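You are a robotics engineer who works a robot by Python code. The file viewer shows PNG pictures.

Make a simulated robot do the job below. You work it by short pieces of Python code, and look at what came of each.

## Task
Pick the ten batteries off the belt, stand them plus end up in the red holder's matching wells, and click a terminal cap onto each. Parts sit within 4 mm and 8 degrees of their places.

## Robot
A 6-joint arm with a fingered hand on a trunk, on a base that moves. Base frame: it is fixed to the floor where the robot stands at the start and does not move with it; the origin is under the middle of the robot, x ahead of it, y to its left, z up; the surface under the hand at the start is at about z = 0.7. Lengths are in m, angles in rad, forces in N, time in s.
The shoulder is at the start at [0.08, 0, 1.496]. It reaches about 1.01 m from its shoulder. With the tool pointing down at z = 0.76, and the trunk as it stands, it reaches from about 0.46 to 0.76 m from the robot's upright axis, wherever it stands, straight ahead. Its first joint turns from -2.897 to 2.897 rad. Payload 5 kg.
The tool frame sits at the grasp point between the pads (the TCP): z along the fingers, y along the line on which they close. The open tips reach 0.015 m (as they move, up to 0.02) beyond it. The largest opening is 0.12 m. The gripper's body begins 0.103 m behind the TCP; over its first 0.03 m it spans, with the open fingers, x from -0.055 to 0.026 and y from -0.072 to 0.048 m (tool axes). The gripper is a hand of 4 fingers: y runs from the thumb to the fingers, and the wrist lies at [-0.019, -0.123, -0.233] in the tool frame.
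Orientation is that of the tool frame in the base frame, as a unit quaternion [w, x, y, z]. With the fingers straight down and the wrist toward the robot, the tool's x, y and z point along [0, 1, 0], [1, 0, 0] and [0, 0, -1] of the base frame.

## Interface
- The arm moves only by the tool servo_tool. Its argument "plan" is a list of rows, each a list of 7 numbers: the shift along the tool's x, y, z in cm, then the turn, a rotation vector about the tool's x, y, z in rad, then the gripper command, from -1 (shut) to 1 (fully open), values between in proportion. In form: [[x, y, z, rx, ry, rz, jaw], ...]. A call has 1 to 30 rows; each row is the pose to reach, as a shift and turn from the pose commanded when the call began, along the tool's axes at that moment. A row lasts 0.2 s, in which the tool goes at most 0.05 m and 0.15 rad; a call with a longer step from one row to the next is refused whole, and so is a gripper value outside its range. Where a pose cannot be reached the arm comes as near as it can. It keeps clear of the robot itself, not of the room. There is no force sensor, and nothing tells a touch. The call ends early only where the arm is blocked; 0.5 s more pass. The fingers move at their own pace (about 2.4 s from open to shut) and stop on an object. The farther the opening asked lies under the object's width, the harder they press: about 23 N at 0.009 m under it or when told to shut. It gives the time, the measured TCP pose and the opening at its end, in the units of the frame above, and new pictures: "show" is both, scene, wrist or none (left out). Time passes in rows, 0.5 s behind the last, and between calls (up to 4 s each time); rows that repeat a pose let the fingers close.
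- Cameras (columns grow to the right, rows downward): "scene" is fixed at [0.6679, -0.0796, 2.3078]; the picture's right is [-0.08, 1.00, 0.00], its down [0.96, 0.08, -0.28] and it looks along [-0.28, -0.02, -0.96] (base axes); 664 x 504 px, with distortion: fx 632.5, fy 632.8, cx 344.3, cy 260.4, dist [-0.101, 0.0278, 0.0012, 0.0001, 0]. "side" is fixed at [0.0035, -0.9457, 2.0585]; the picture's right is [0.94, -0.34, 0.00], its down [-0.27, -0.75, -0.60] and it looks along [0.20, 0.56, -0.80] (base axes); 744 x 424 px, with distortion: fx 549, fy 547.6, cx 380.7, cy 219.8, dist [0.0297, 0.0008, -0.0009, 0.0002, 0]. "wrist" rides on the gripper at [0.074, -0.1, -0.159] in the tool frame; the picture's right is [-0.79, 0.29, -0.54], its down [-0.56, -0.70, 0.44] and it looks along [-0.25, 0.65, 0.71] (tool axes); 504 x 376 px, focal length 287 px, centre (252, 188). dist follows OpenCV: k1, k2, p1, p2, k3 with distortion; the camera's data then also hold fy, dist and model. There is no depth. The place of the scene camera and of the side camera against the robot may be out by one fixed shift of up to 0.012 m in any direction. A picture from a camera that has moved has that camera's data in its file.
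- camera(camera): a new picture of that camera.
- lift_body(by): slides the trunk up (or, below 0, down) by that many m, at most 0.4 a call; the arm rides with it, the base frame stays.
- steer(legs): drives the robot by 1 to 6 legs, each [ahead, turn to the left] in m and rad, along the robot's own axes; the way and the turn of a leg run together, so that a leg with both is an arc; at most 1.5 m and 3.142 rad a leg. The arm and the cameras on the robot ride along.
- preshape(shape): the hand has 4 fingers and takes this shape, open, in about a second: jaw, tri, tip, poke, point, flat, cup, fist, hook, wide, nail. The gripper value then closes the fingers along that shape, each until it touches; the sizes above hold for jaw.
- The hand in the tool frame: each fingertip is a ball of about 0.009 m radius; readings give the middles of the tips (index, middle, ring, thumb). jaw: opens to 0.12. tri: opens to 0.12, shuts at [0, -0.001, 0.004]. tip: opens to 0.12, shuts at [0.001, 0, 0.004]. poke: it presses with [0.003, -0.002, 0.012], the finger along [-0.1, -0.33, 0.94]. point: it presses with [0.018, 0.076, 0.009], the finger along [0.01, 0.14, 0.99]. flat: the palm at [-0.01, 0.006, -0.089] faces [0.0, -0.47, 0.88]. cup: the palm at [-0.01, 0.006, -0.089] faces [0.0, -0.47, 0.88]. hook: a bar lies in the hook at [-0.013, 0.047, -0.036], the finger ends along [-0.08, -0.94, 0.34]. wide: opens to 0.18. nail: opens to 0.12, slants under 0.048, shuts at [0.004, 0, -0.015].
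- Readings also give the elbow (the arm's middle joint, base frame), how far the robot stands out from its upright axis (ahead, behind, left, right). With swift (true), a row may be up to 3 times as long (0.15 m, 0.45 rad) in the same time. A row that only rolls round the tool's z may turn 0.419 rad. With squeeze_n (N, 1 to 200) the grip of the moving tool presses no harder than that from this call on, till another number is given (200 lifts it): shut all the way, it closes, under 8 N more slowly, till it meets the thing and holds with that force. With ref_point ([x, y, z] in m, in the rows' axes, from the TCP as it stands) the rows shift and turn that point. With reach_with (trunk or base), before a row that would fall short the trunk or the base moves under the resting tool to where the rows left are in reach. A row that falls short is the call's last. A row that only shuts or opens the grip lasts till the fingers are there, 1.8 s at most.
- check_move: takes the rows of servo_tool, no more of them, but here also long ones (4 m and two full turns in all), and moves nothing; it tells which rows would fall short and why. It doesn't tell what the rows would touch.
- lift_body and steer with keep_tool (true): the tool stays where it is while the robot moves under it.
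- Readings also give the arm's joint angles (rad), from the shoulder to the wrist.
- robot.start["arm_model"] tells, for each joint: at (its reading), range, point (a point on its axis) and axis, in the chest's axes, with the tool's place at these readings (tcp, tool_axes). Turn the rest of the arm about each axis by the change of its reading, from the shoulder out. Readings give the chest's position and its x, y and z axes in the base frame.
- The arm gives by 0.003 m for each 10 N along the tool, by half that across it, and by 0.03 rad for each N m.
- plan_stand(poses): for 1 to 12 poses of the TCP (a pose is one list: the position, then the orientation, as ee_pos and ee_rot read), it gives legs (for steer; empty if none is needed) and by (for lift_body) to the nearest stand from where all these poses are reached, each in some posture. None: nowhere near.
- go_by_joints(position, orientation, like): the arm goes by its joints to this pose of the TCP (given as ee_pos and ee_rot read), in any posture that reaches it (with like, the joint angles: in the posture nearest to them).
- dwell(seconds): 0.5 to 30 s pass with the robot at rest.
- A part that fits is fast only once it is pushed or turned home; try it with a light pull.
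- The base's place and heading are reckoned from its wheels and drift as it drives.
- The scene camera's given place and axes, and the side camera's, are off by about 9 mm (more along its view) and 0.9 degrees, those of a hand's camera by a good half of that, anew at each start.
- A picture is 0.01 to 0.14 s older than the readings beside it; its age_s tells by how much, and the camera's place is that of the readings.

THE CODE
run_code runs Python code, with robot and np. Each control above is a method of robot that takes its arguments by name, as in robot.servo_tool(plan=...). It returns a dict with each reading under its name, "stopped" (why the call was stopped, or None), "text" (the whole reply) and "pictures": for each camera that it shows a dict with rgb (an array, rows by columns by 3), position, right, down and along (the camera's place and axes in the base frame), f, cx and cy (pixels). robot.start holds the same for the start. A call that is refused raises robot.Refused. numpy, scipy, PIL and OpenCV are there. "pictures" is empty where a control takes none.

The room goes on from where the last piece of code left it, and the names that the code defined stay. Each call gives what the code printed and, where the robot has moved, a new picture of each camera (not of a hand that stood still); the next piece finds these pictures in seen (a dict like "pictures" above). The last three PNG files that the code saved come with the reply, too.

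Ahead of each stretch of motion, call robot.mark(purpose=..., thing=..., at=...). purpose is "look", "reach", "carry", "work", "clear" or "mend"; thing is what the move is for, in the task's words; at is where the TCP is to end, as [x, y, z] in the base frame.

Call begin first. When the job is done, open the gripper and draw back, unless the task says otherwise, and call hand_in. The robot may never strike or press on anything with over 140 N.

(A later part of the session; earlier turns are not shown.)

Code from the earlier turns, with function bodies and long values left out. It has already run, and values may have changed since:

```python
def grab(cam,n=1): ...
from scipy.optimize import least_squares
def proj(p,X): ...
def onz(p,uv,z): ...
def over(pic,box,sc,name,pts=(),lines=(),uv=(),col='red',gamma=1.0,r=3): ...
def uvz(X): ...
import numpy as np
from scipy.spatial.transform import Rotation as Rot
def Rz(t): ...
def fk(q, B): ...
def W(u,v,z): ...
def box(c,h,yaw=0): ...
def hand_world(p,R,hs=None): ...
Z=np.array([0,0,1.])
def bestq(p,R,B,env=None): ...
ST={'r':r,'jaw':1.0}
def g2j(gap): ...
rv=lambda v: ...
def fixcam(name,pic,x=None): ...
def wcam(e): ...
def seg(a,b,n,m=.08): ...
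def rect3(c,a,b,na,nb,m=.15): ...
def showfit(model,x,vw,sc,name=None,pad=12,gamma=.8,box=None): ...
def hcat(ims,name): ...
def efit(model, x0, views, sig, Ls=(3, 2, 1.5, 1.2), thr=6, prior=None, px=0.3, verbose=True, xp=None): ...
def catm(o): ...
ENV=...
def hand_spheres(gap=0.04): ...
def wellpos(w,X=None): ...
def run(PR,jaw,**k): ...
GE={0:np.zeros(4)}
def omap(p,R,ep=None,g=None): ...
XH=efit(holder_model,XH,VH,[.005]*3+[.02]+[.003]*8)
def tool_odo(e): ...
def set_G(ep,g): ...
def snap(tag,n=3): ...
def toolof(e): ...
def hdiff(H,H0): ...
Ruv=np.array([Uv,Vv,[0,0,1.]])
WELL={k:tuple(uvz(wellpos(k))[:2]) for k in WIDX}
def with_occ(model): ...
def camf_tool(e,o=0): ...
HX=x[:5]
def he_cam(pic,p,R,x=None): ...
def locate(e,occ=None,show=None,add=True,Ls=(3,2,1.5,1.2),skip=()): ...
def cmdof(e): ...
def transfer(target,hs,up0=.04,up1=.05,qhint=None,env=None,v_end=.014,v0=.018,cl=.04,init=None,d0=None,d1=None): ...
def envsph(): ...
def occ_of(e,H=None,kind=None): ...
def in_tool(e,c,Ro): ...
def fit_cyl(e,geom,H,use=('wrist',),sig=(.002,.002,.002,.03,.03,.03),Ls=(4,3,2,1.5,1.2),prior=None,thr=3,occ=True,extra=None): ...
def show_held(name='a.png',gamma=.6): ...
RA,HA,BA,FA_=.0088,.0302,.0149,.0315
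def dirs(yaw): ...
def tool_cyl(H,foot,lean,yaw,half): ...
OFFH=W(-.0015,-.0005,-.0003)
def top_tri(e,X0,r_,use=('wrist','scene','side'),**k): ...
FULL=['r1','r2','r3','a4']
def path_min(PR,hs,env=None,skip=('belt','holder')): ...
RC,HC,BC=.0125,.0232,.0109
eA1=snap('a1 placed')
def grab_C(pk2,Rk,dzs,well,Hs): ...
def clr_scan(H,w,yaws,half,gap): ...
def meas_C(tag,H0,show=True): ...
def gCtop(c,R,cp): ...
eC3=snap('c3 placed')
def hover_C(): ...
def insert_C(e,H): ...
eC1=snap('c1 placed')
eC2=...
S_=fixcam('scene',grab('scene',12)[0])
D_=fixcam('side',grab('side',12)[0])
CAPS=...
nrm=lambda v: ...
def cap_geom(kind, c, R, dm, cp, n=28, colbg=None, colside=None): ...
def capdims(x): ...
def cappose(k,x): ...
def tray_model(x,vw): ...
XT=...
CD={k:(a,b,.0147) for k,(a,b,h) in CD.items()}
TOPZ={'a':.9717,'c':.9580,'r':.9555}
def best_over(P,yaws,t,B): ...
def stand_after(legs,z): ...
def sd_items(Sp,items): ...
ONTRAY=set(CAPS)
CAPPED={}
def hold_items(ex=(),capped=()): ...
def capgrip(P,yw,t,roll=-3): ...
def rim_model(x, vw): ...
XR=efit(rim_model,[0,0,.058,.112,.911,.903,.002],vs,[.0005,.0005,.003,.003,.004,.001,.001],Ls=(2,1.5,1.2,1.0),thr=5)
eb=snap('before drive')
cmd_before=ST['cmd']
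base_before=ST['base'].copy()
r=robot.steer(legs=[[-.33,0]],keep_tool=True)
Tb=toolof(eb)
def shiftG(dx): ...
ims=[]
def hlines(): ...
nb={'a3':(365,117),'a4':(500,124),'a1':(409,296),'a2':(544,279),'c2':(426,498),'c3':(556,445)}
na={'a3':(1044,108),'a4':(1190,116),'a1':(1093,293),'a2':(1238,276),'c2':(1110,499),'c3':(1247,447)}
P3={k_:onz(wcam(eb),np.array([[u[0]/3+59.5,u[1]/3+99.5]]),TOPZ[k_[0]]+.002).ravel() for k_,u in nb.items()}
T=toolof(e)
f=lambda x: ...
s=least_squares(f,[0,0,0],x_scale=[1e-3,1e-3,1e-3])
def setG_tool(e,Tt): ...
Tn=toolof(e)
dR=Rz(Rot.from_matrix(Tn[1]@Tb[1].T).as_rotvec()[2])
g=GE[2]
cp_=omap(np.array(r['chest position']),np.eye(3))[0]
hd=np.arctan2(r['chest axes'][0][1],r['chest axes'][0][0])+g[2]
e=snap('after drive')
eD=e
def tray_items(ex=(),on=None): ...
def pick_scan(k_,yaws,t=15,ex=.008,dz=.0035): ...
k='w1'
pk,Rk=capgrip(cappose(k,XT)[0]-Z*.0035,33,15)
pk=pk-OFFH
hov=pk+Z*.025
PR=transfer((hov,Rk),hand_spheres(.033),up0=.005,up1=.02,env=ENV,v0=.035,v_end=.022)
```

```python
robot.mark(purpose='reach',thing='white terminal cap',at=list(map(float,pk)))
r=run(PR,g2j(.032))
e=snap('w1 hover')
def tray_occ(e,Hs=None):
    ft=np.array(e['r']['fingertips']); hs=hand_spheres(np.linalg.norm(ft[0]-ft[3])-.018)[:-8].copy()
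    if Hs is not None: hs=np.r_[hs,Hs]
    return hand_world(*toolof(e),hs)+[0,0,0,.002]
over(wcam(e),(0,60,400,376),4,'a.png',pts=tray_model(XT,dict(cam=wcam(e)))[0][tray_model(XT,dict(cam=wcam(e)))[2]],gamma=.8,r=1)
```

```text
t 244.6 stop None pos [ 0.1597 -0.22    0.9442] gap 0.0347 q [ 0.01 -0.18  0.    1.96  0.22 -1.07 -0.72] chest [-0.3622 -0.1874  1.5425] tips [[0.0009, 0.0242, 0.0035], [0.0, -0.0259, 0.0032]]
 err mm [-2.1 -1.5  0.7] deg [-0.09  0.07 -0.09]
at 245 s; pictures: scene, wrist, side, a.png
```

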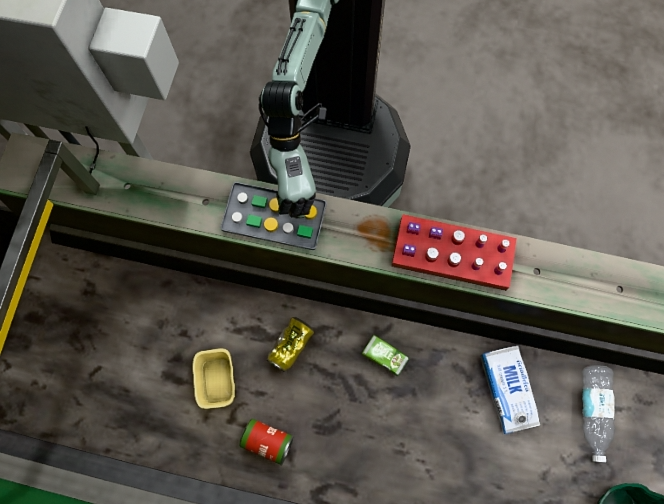

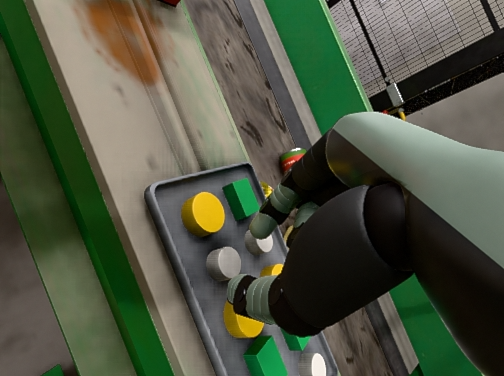

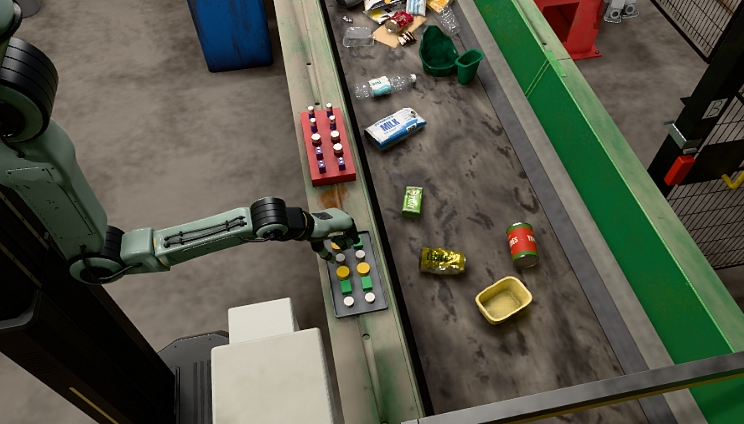

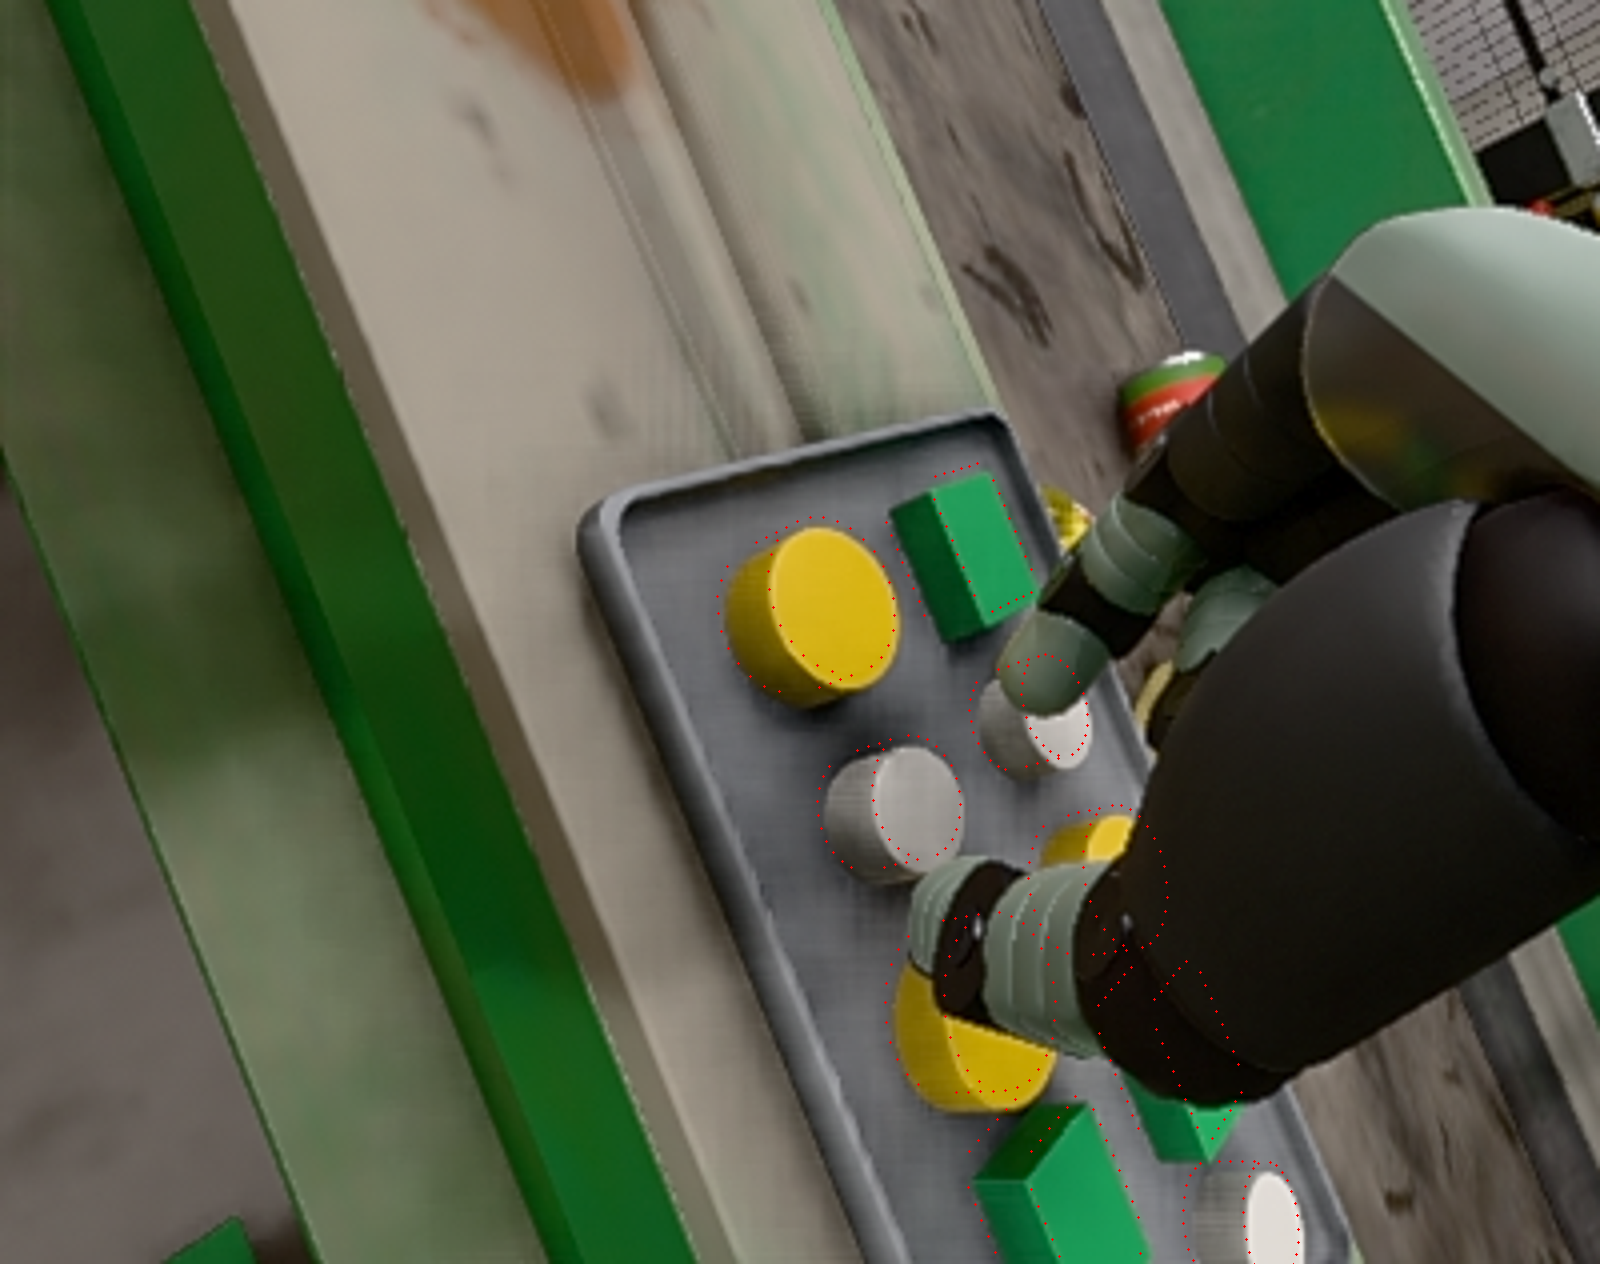

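```python
def cap_sph(keys):
    return np.array([np.r_[cappose(k_,XT)[0]-Z*.007,CD[CAPS[k_][2]][0]*.9] for k_ in keys])
def locate_t(e,Hs=None,free=False,show=None,Ls=(4,3,2,1.5,1.2),keys=None,sig=.002):
    global XT
    e.pop('tool',None); T=toolof(e); keys=sorted(ONTRAY) if keys is None else keys
    vs=[dict(camf=camf_tool(e,0),occ=tray_occ(e,Hs),keys=keys,Lk=1)]+([dict(cam=S_,Lk=.4),dict(cam=D_,Lk=.4)] if free else [])
    m=with_occ(lambda x,vw:tray_model(x[6:],vw))
    x=efit(m,np.r_[np.zeros(6),XT],vs,[sig,sig,.001]+[.002]*3+list(np.array([.003,.003,.002,.002,.02,.004,.002,.002,.002,.002,.004])*free),thr=4,Ls=Ls,px=.4)
    e['tool']=(T[0]+x[:3],rv(x[3:6])@T[1]); XT=x[6:]
    print('  locate_t corr mm',np.round(1000*Ruv@x[:3],1),np.round(1000*x[3:6],1),'sd',np.round(1000*efit.sd[:3],2),'tool-cmd',np.round(1000*Ruv@(e['tool'][0]-e['cmd'][0]),1))
    if show: showfit(m,x,vs[0],5,show,gamma=.8)
XT0=XT.copy(); locate_t(e,free=True,show='a.png'); print(XT,XT0)
```

```text
fit [(193, 0.23), (348, 0.11), (350, 0.15)]
  locate_t corr mm [ 1.3  2.4 -0.7] [0.6 1.1 0.6] sd [0.21 0.14 0.24] tool-cmd [-0.9 -0.5 -0.3]
[ 0.2063 -0.2433  0.05    0.0409 -0.0013  0.9175  0.0116  0.0156  0.0114  0.016   0.0138] [ 0.2062 -0.2433  0.0499  0.0409 -0.0011  0.9177  0.0114  0.0154  0.0114  0.016   0.0155]
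at 245 s; pictures: a.png
```

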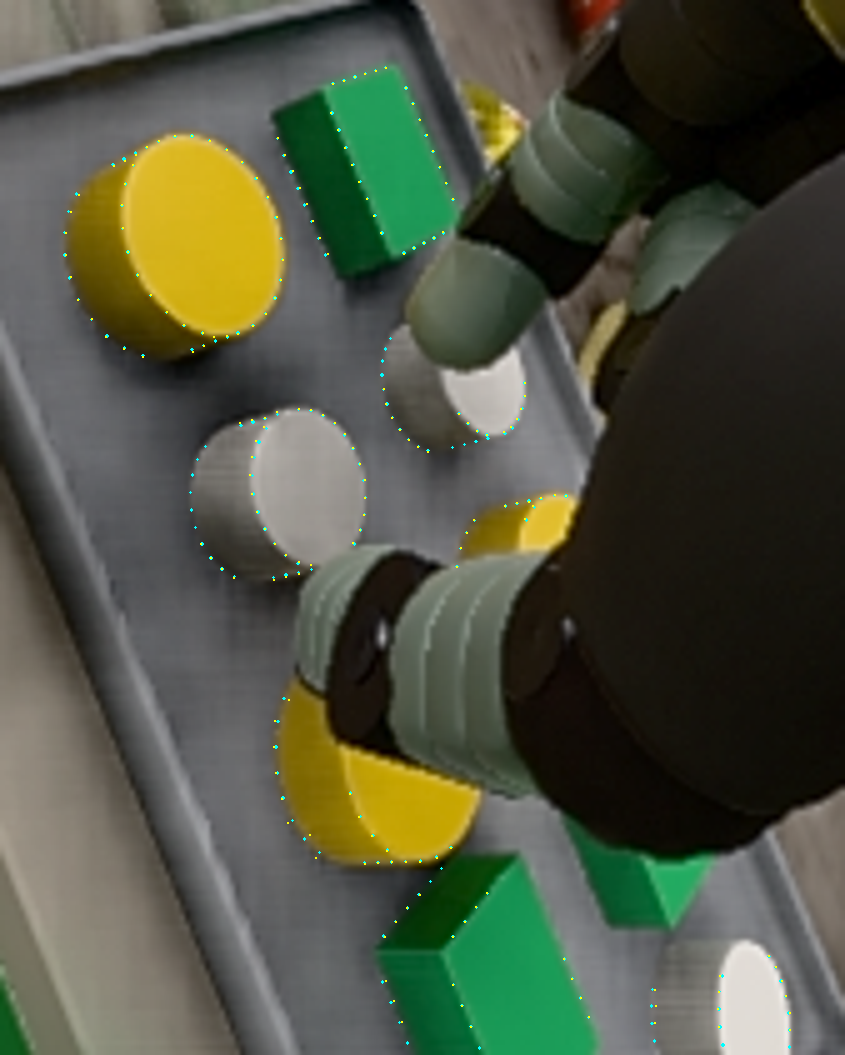

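```python
CD=capdims(XT)
def to_cmd(e,pt,Rt):
    T=toolof(e); pc,Rc=cmdof(e); return pt+(pc-T[0]),Rt@T[1].T@Rc
pt,Rt=capgrip(cappose(k,XT)[0]-Z*.0036,33,15,roll=-2); pk,Rk=to_cmd(e,pt,Rt); print(1000*Ruv@(pk-ST['cmd'][0]))
r=run([(pk+Z*dz,Rk) for dz in (.019,.011,.004,.001,0)],g2j(.032))
e0=snap('w1 down'); locate_t(e0,Ls=(3,2,1.5,1.2))
def tips_rel(e,P): p_,R_=toolof(e); return np.round(1000*(np.array(e['r']['fingertips'])[[0,3]]@R_.T+p_-P)@np.array([*dirs(yawp),Z]).T,1)
yawp=33; print(tips_rel(e0,cappose(k,XT)[0]))
over(wcam(e0),(170,180,310,330),6,'a.png',gamma=.7)
```

```text
[ -0.5592   0.0187 -25.3617]
t 245.8 stop None pos [ 0.1593 -0.2194  0.9202] gap 0.0350 q [-0.   -0.18  0.    1.89  0.2  -1.02 -0.7 ] chest [-0.3629 -0.1872  1.5426] tips [[0.0009, 0.0242, 0.0035], [0.0, -0.0259, 0.0032]]
 err mm [-2. -1.  2.] deg [ 0.06 -0.02 -0.39]
  fit [(129, 0.26)]
  locate_t corr mm [ 1.3  2.7 -0.1] [ 1.   2.5 -0.2] sd [0.2  0.07 0.19] tool-cmd [-1.1  1.   2.1]
[[ -1.9  25.8  -0. ]
 [ -0.9 -24.3  -1.2]]
at 246 s; pictures: scene, wrist, side, a.png
```

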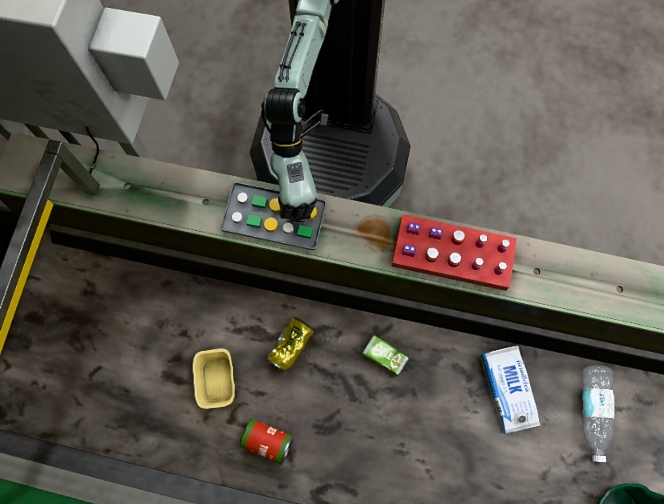

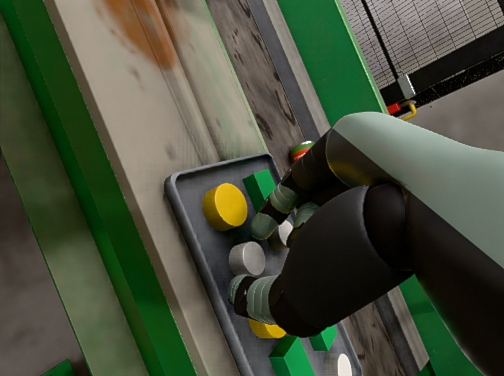

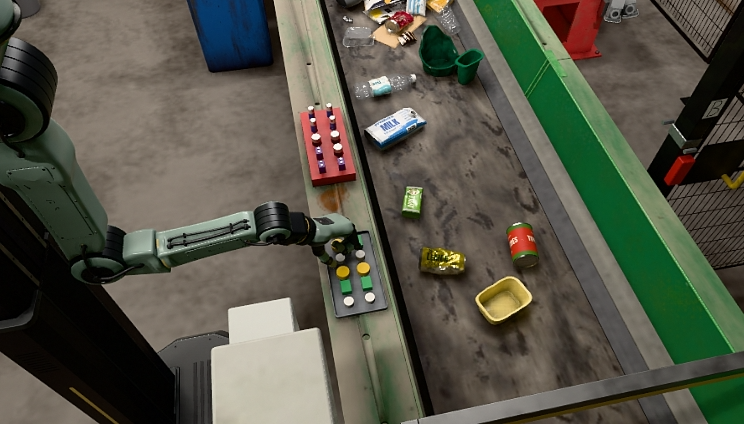

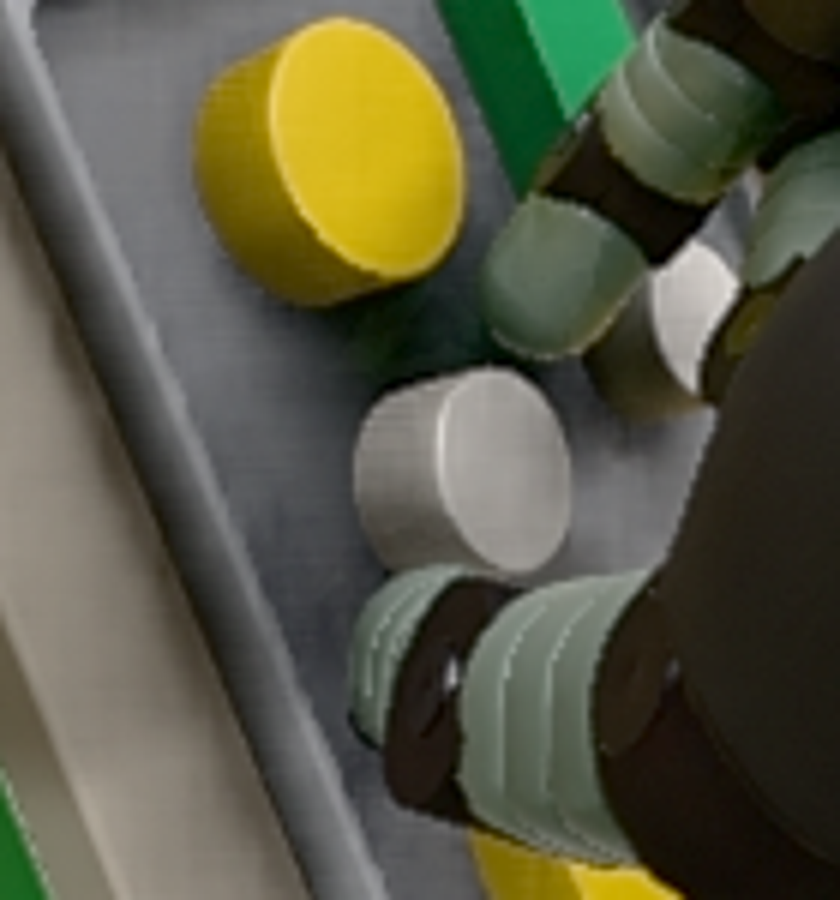

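```python
d,y=dirs(yawp); pk=pk+d*.0017-Z*.003
r=run([(pk,Rk)]*2+[(pk,Rk)],[g2j(.032)]*2+[-1],squeeze_n=14)
e0=snap('w1 shut'); locate_t(e0,Ls=(3,2,1.5,1.2),keys=sorted(ONTRAY-{k}))
def gcap(kd,**kw): return lambda c,R,cp:cap_geom(kd,c,R,CD[kd],cp,**kw)
H0=in_tool(e0,*cappose(k,XT)); H1=fit_cyl(e0,gcap('w'),H0,use=('wrist','scene','side'),Ls=(3,2,1.5,1.2),sig=(.0015,.0015,.0015,.05,.05,.05)); print(hdiff(H1,H0))
p_,R_=toolof(e0); print(tips_rel(e0,p_+R_@H1['c']),'cap moved',np.round(1000*np.array([d,y,Z])@(p_+R_@H1['c']-cappose(k,XT)[0]),1)); show_held('a.png')
```

```text
t 247.5 stop None pos [ 0.1589 -0.2206  0.9194] gap 0.0215 q [-0.   -0.17  0.    1.89  0.2  -1.02 -0.7 ] chest [-0.3626 -0.1889  1.5433] tips [[0.0011, 0.0171, 0.0031], [-0.0024, -0.02, 0.0032]]
 err mm [-3.1 -0.7  4.2] deg [-0.02  0.32 -0.27]
  fit [(109, 0.22)]
  locate_t corr mm [0.8 2.8 0.5] [ 1.   0.2 -2.4] sd [0.2  0.07 0.18] tool-cmd [-2.3  1.2  4.5]
  fit [(23, 0.21), (0, 0), (23, 0.18)]
c [-0.0005 -0.0006  0.0026] d_mm [-0.2  0.1  0.3] d_deg [-0.2 -1.5  0. ]
[[ -1.5  17.7  -0.4]
 [  2.  -19.4  -0.6]] cap moved [ 0.2  0.1 -0.2]
at 247 s; pictures: scene, wrist, side, a.png
```

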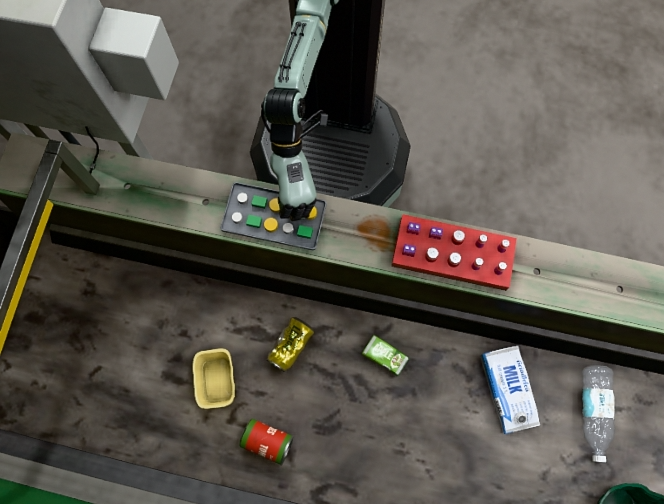

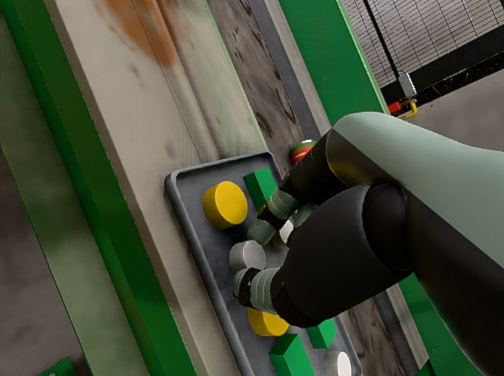

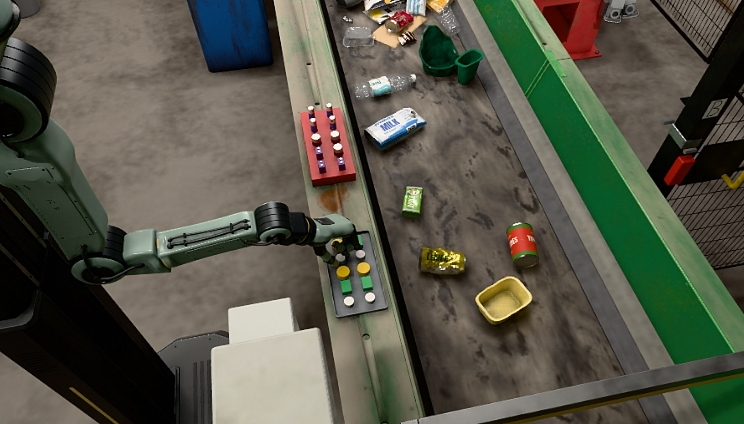

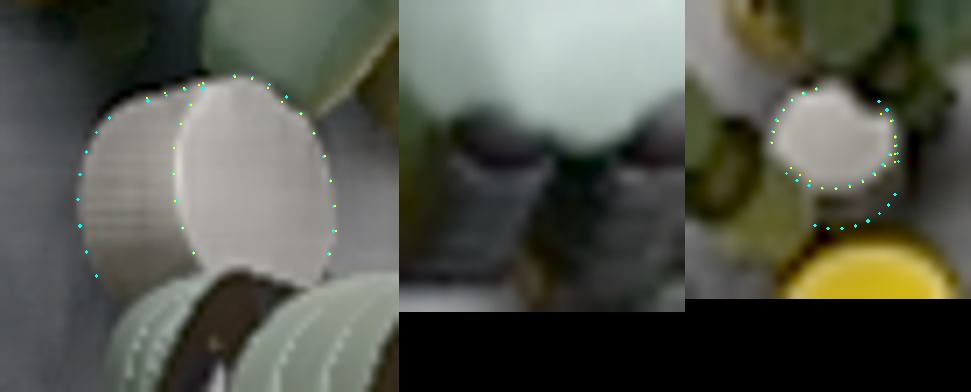

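```python
w='a4'; robot.mark(purpose='carry',thing='white terminal cap',at=list(map(float,wellpos(w)+[0,0,.05])))
r=run([(pk+Z*dz,Rk) for dz in (.004,.009,.018,.028)],-1)
ONTRAY.discard(k); e=snap('w1 lifted'); locate_t(e,Hs=[np.r_[H1['c']+[0,0,.006],.015]],Ls=(4,3,2,1.5,1.2))
H=fit_cyl(e,gcap('w'),H1,use=('wrist','scene','side'),Ls=(3,2,1.5,1.2),sig=(.0015,.0015,.0015,.05,.05,.05)); print(hdiff(H,H1))
p_,R_=toolof(e); print(tips_rel(e,p_+R_@H['c'])); show_held('a.png')
```

```text
t 248.8 stop None pos [ 0.158  -0.2198  0.9434] gap 0.0213 q [ 0.   -0.17  0.    1.96  0.2  -1.09 -0.69] chest [-0.3608 -0.1879  1.5418] tips [[0.0022, 0.0191, 0.005], [-0.0006, -0.0188, 0.0028]]
 err mm [-4.   0.1  0.2] deg [ 0.15 -0.06 -0.22]
  fit [(151, 0.24)]
  locate_t corr mm [ 1.5  2.2 -1. ] [-1.   1.1 -1.6] sd [0.14 0.08 0.15] tool-cmd [-1.9  1.4 -0.9]
  fit [(24, 0.32), (0, 0), (29, 0.19)]
c [0.0006 0.0003 0.0025] d_mm [ 1.1  0.9 -0.1] d_deg [ 3.7  1.7 -1.4]
[[ -1.   18.8  -2.2]
 [  1.3 -19.1  -0.6]]
at 249 s; pictures: scene, wrist, side, a.png
```

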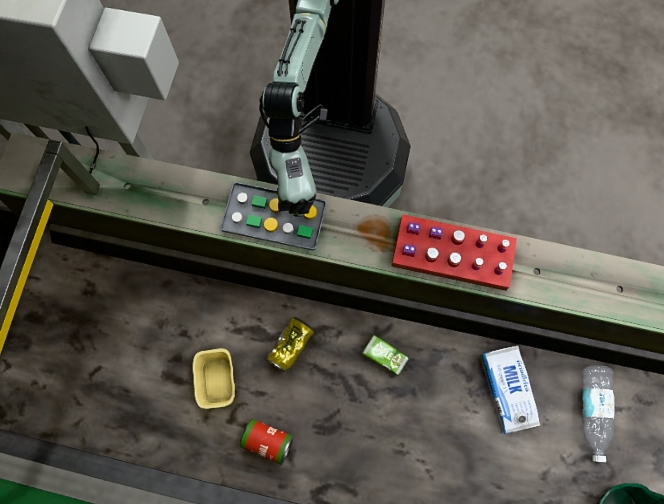

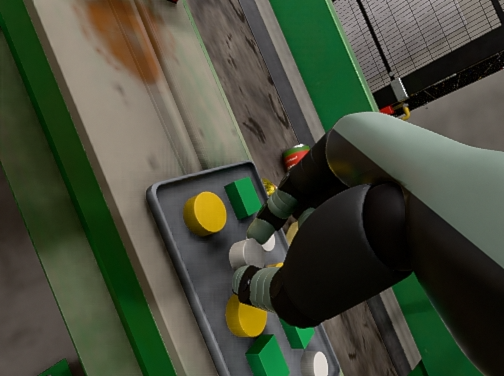

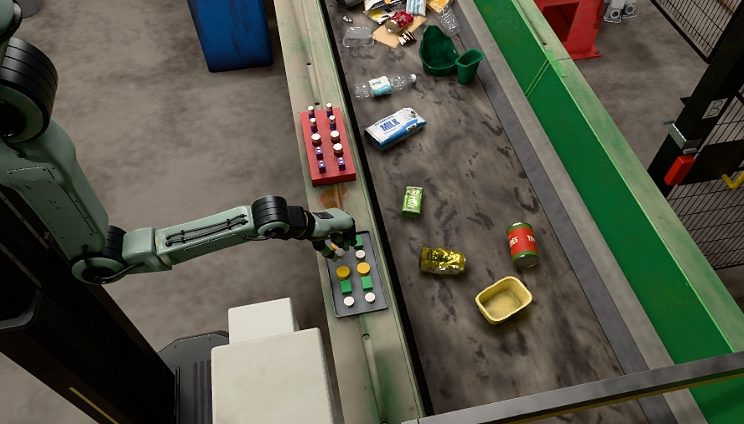

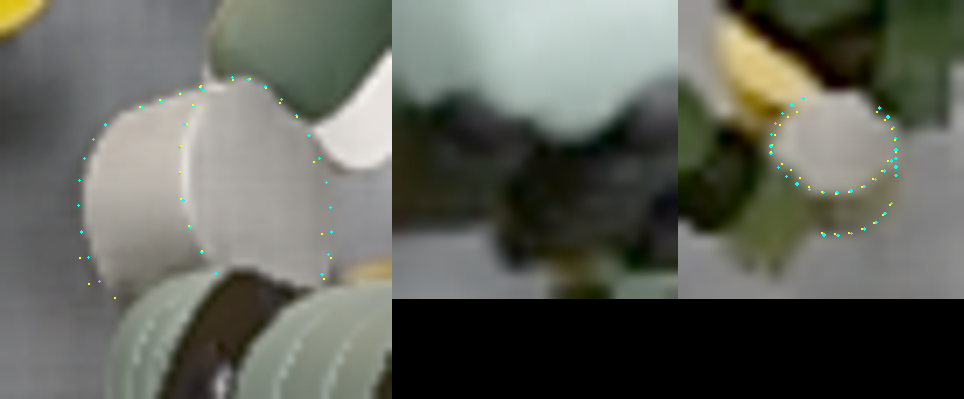

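```python
S2=fixcam('scene',grab('scene',8)[0]); D2=fixcam('side',grab('side',8)[0])
vs=[dict(cam=S2,keys=['w0','g0','w2','g1','y2','w3','g2']),dict(cam=D2,keys=['w0','g0','w2','g1','y2','w3','y0'])]
x=efit(tray_model,XT,vs,[.003,.003,0,0,.02,0,0,0,0,0,0],Ls=(2,1.5,1.2,1.0),thr=5); print('tray shift',np.round(1000*(x-XT)[[0,1,4]],2))
ee=dict(e); ee['scene']=S2; ee['side']=D2
TOP={}
for w_ in ('a1','a2','a3','a4','c1','c2','c3'):
    X,rs,ar,cs,us=top_tri(ee,W(*WELL[w_],TOPZ[w_[0]]),.009 if w_[0]=='a' else .013,use=('scene','side'),lo=.75 if w_[0]=='c' else .86,hi=.9 if w_[0]=='c' else .96); TOP[w_]=X; print(w_,np.round(1000*Ruv@(X-wellpos(w_)),1),np.ravel(rs),ar)
hcat([over(S2,(388,210,522,292),7,None,gamma=.9),over(D2,(298,98,360,190),7,None,gamma=.9)],'a.png')
```

```text
fit [(239, 0.11), (263, 0.13)]
tray shift [ 0.32 -0.08  0.66]
a1 [-0.7 -0.  41.5] [-0.05  0.07 -0.1  -0.04] [(31.3, 235.4), (12.5, 243.7)]
a2 [ 0.3 -0.7 40.6] [ 0.03 -0.03  0.05  0.02] [(30.8, 241.3), (11.0, 242.6)]
a3 [-0.8 -0.6 40.8] [ 0.03 -0.04  0.06  0.03] [(28.6, 235.9), (13.3, 236.4)]
a4 [-0.7 -0.3 42. ] [ 0.04 -0.05  0.08  0.04] [(33.8, 242.0), (12.6, 239.0)]
c1 [-1.2  0.1 26.3] [ 0.04 -0.05  0.07  0.03] [(80.4, 235.40000000000003), (40.7, 241.0)]
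c2 [-1.  -0.9 26.5] [ 0.03 -0.04  0.05  0.02] [(74.2, 229.0), (37.7, 239.0)]
c3 [-1.  -0.2 26. ] [-0.02  0.03 -0.05 -0.02] [(78.3, 241.0), (36.1, 240.0)]
at 249 s; pictures: a.png
```

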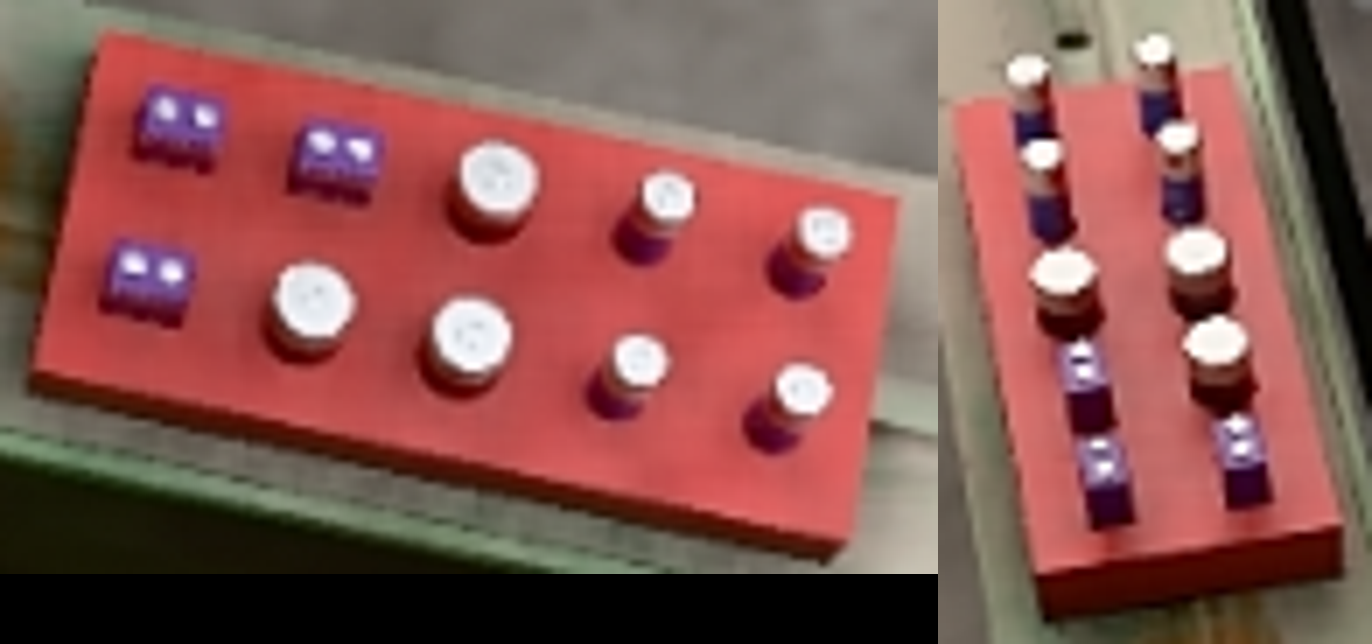

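```python
GB=nrm([0,.7,.7])
def stand_geom(top,R,r_,band,zlow,cp,body):
    # top: centre of the top of the label; visible down to zlow below it
    cl=R.T@(cp-top); d_=np.hypot(cl[0],cl[1]); a0=np.arctan2(cl[1],cl[0]); da=np.arccos(min(.999,r_/max(d_,1e-6))); L=[]
    for s_ in (-1,1):
        a=a0+s_*da; o=np.array([np.cos(a),np.sin(a),0])
        for z0,z1,nn,col in ((-zlow,-band,8,body),(-band,0,7,GB)):
            Pp,T=seg(o*r_+[0,0,z0],o*r_+[0,0,z1],nn,.12); L.append((Pp,T,np.full(nn,True),np.tile(o,(nn,1)),np.tile(col,(nn,1))))
    a=a0+np.linspace(-da*.85,da*.85,14); o=np.c_[np.cos(a),np.sin(a),0*a]
    L.append((o*r_+[0,0,-band],np.c_[-np.sin(a),np.cos(a),0*a],np.full(14,True),np.tile(-Z,(14,1)),np.tile(nrm([.7,.7,.2]),(14,1))))
    Pp,T,V,O,C=catm(L); return Pp@R.T+top,T@R.T,V,O@R.T,C
def env_sph_ex(w_):
    L=[]
    for k_ in WELL:
        if k_==w_: continue
        rr={'a':.0095,'c':.0135,'r':.0145}[k_[0]]+.0025*(k_ in CAPPED)
        for z in np.arange(.934,TOPZ[k_[0]]-.003+.004*(k_ in CAPPED),.006): L.append(np.r_[W(*WELL[k_],z),rr])
    return np.array(L)
def handsph(e,extra=.002):
    ft=np.array(e['r']['fingertips']); return hand_world(*toolof(e),hand_spheres(np.linalg.norm(ft[0]-ft[3])-.018)[:-8])+[0,0,0,extra]
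for ee in (eC3,eC1,eC2,eb,eD,eA1): locate(ee,occ_of(ee),skip=tuple(FULL),add=False)
STD={}
def fit_stand(w_,es,show=None,free_r=True):
    t=w_[0]; r0,band,zl,body={'a':(.009,BA,.038,nrm([-.8,0,.5])),'c':(.0128,BC,.024,nrm([-1,-.3,-.3]))}[t]
    vs=[dict(cam=wcam(ee),occ=np.r_[handsph(ee),env_sph_ex(w_)]) for ee in es]
    m=with_occ(lambda x,vw:stand_geom(x[:3],rv([x[3],x[4],0]),x[5],x[6],zl,vw['cam']['position'],body))
    X0=np.r_[TOP[w_][:2],XH[2]+{'a':.0413,'c':.0263}[t]]
    x=efit(m,np.r_[X0,0,0,r0,band+.001],vs,[.0006,.0006,.0001,.02,.02,.0005*free_r,.002],Ls=(3,2,1.5,1.2),thr=5)
    ax=rv([x[3],x[4],0])[:,2]; STD[w_]=(x[:3],rv([x[3],x[4],0]),x[5],x[6])
    print(w_,'top',np.round(1000*Ruv@(x[:3]-wellpos(w_)),1),'lean',np.round(np.degrees(Ruv@ax)[:2],1),'r %.2f band %.1f'%(1000*x[5],1000*x[6]),'sd',np.round(1000*efit.sd[:2],2))
    if show: hcat([showfit(m,x,v,5,gamma=.7) for v in vs if len(v['obs'][0])],show)
for w_ in ('a1','a2','a3','a4'): fit_stand(w_,(eA1,eC3,eC1,eC2,eD),show='a.png' if w_=='a4' else None)
fit_stand('c3',(eC3,eC1,eC2,eb,eD),show='b.png'); fit_stand('c2',(eC2,eb,eD)); fit_stand('c1',(eC1,))
```

```text
locate n 124 corr mm [-0.3 -0.1  0.3] [-0.1 -0.6  2.3] sd [0.1  0.17 0.24] tool-cmd [-1.2  0.7  0.5]
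  locate n 167 corr mm [-0.1  0.1 -0.2] [ 0.1 -0.4  2.7] sd [0.07 0.24 0.15] tool-cmd [-0.9 -0.1 -0.2]
  locate n 148 corr mm [-0.2 -0.1  0.5] [-0.6 -0.1  1.3] sd [0.24 0.27 0.39] tool-cmd [-1.3  0.   0.1]
  locate n 160 corr mm [-0.6  0.2  1.4] [-0.1  0.1  0.7] sd [0.19 0.28 0.37] tool-cmd [-1.3 -0.2  1.2]
  locate n 157 corr mm [-0.4  0.1  1.2] [ 0.1  0.4 -0.3] sd [0.17 0.28 0.35] tool-cmd [-1.4 -0.2  1.4]
  locate n 131 corr mm [-0.2 -0.5 -0.3] [ 2.  -0.3  1.3] sd [0.29 0.55 0.15] tool-cmd [-0.3 -0.3  0.1]
  fit [(33, 0.32), (42, 0.47), (39, 0.72), (43, 0.33), (43, 0.27)]
a1 top [-1.2 -0.2 41.3] lean [-0.7 -0.5] r 9.15 band 15.9 sd [0.1  0.06]
  fit [(17, 0.32), (43, 0.5), (35, 0.16), (35, 0.31), (38, 0.3)]
a2 top [ 0.9 -0.3 41.3] lean [1.6 0.9] r 8.80 band 16.3 sd [0.14 0.07]
  fit [(37, 0.6), (39, 0.33), (37, 0.3), (35, 0.28), (41, 0.32)]
a3 top [-1.  -0.6 41.3] lean [-0.   0.4] r 8.85 band 16.0 sd [0.13 0.1 ]
  fit [(23, 0.79), (41, 0.35), (39, 0.17), (31, 0.27), (36, 0.25)]
a4 top [-1.5  0.2 41.3] lean [0.2 1. ] r 8.72 band 15.8 sd [0.19 0.11]
  fit [(36, 0.19), (40, 0.31), (29, 0.28), (41, 0.21), (42, 0.28)]
c3 top [-1.9 -0.8 26.3] lean [-1.7 -1.5] r 13.35 band 10.9 sd [0.17 0.07]
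  fit [(38, 0.33), (36, 0.34), (33, 0.15)]
c2 top [-1.2 -1.6 26.3] lean [-0.1 -2.9] r 13.40 band 11.7 sd [0.4  0.16]
  fit [(35, 0.25)]
c1 top [-1.3 -0.3 26.3] lean [-0.6 -0.6] r 13.27 band 11.8 sd [0.54 0.2 ]
at 249 s; pictures: a.png, b.png
```

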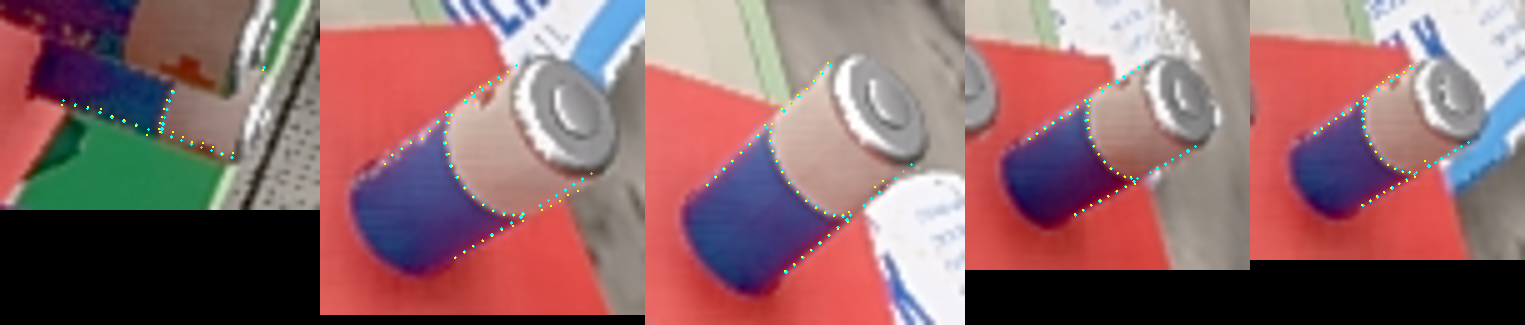

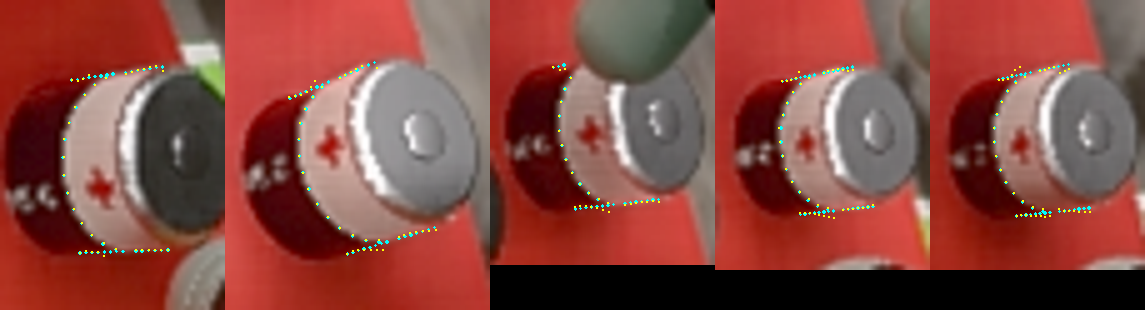

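```python
def gcap0(kd): return lambda c,R,cp:cap_geom(kd,c,R,CD[kd],cp,n=36)[:3]
def tilt_of(e,H): ax=toolof(e)[1]@H['R'][:,2]; return ax
for use in (('wrist','side'),('wrist',)):
    H2=fit_cyl(e,gcap0('w'),H1,use=use,Ls=(2.5,2,1.5,1.2),sig=(.001,.001,.0006,.06,.06,.06)); print(use,hdiff(H2,H1),np.round(np.degrees(np.array([d,y])@tilt_of(e,H2)),1),np.round(1000*efit.sd,2))
    if len(use)==2: show_held('a.png'); H=H2
H3=fit_cyl(e0,gcap0('w'),H0,use=('wrist','side'),Ls=(2.5,2,1.5,1.2),sig=(.001,.001,.0006,.06,.06,.06)); print('on tray',hdiff(H3,H0)); show_held('b.png')
```

```text
fit [(39, 0.24), (39, 0.17)]
('wrist', 'side') c [0.0003 0.0002 0.0021] d_mm [ 0.8  0.8 -0.5] d_deg [ 0.6  1.3 -3.5] [-0.2  1. ] [ 0.09  0.13  0.16 15.86 10.86 32.05]
  fit [(40, 0.33)]
('wrist',) c [-0.0003 -0.0001  0.0023] d_mm [ 0.2  0.5 -0.3] d_deg [-0.8  4.9  0.4] [ 3.5 -1.3] [ 0.19  0.29  0.46 20.24  8.73 57.74]
  fit [(39, 0.17), (34, 0.21)]
on tray c [-0.0005 -0.0006  0.0025] d_mm [-0.2  0.1  0.2] d_deg [ 0.2 -1.7  1.7]
at 249 s; pictures: a.png, b.png
```

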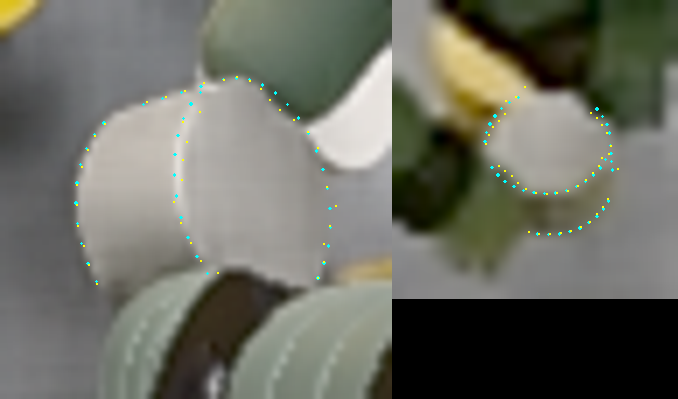

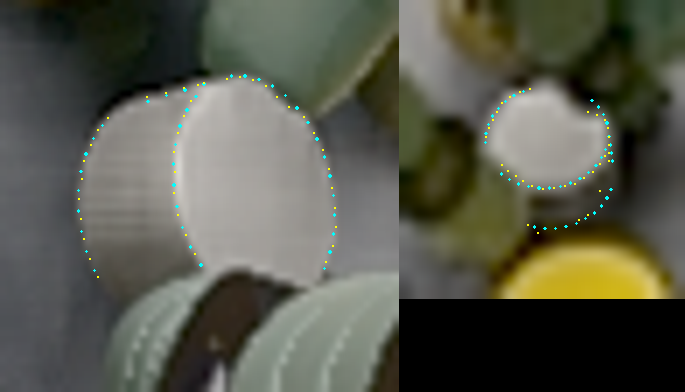

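```python
HCAP=.0138
BT={w_:np.r_[(TOP[w_][:2]+STD[w_][0][:2])/2,STD[w_][0][2]] for w_ in TOP}
H=dict(c=np.array([.0002,.0001,.0023]),R=H['R']); HELD=H
yaw=48; d,y=dirs(yaw)
pt,Rt=tool_cyl(H,BT[w]+d*.0015+Z*.006,6,yaw,HCAP); pt=pt-W(-.0013,0,.0008)
hs=np.r_[hand_spheres(.022),[np.r_[H['c']-H['R'][:,2]*.007,.0135]]]
PR=transfer((pt,Rt),hs,up0=.02,up1=.025,v0=.03); print(len(PR),path_min(PR[:-3],hs))
r=run(PR,-1)
def capsph(H,kd): return np.array([np.r_[H['c']-H['R'][:,2]*.007,CD[kd][0]+.001]])
def loc_h(e,H=None,kd='w',show=None):
    occ=np.r_[handsph(e),envsph()]
    if H is not None: occ=np.r_[occ,hand_world(*toolof(e),capsph(H,kd))+[0,0,0,.004]]
    locate(e,occ,skip=tuple(WELL),add=False,show=show)
def caprel(e,H,w,yaw):
    p,R=toolof(e); ax=R@H['R'][:,2]; f=p+R@H['c']-ax*HCAP-BT[w]; d,y=dirs(yaw)
    return 'rim along,across,z mm %s lean %s'%(np.round(1000*np.array([d,y,Z])@f,1),np.round(np.degrees([ax@d,ax@y]),1))
e=snap('w1 over a4'); loc_h(e,H,show='c.png'); H0=H
H=fit_cyl(e,gcap0('w'),H0,use=('wrist','scene','side'),Ls=(2.5,2,1.5,1.2),sig=(.001,.001,.0006,.04,.04,.04)); print(hdiff(H,H0)); print(caprel(e,H,w,yaw),'|',caprel(e,H0,w,yaw)); show_held('a.png')
def cview(e,w,name='b.png',H=None,kd='w',gamma=.7):
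    ims=[]
    for c,hw,sc in (('scene',14,16),('side',14,16),('wrist',42,6)):
        cam=wcam(e) if c=='wrist' else fixcam(c,e[c]); u=proj(cam,BT[w]-Z*.002)[0].astype(int); ims.append(over(cam,(u[0]-hw,u[1]-hw,u[0]+hw,u[1]+hw),sc,None,gamma=gamma))
    hcat(ims,name)
cview(e,w)
```

```text
q goal [-0.84  0.56  0.    1.14 -0.15 -1.   -0.01] cost 0.19 rows 18 arm (0.181, 'cbox', 6, 0) hand (-0.005, 'in_a4', 54, 17) col 0.037 jm 0.57 q4min 1.14 |q6|min 1.00
  mid-path rows 80 arm (0.178, 'cbox', 6, 0) hand (0.02, 'in_a4', 54, 79) col 0.038 jm 0.56 q4min 1.21 |q6|min 1.07
18 (0.008031694628227578, 'tray', 54, 0)
t 252.8 stop None pos [0.2757 0.2578 0.9926] gap 0.0213 q [-0.84  0.55  0.    1.15 -0.15 -1.   -0.  ] chest [-0.3607 -0.1876  1.5418] tips [[0.0009, 0.0178, 0.0044], [-0.001, -0.0202, 0.0033]]
 err mm [-3.4 -0.8 -0.1] deg [-0.22 -0.09 -0.  ]
  locate n 72 corr mm [1.2 1.3 1.1] [0.2 0.4 0. ] sd [0.15 0.17 0.4 ] tool-cmd [-2.1 -0.1  1.5]
  fit [(39, 0.52), (0, 0), (32, 0.51)]
c [-0.0006 -0.0004  0.0027] d_mm [-0.8 -0.5  0.4] d_deg [-0.6  2.6  0.2]
rim along,across,z mm [ 1.2 -1.   6.5] lean [ 8.4 -0.5] | rim along,across,z mm [ 1.  -0.6  6.6] lean [5.9 0.1]
at 253 s; pictures: scene, wrist, side, c.png, a.png, b.png
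```

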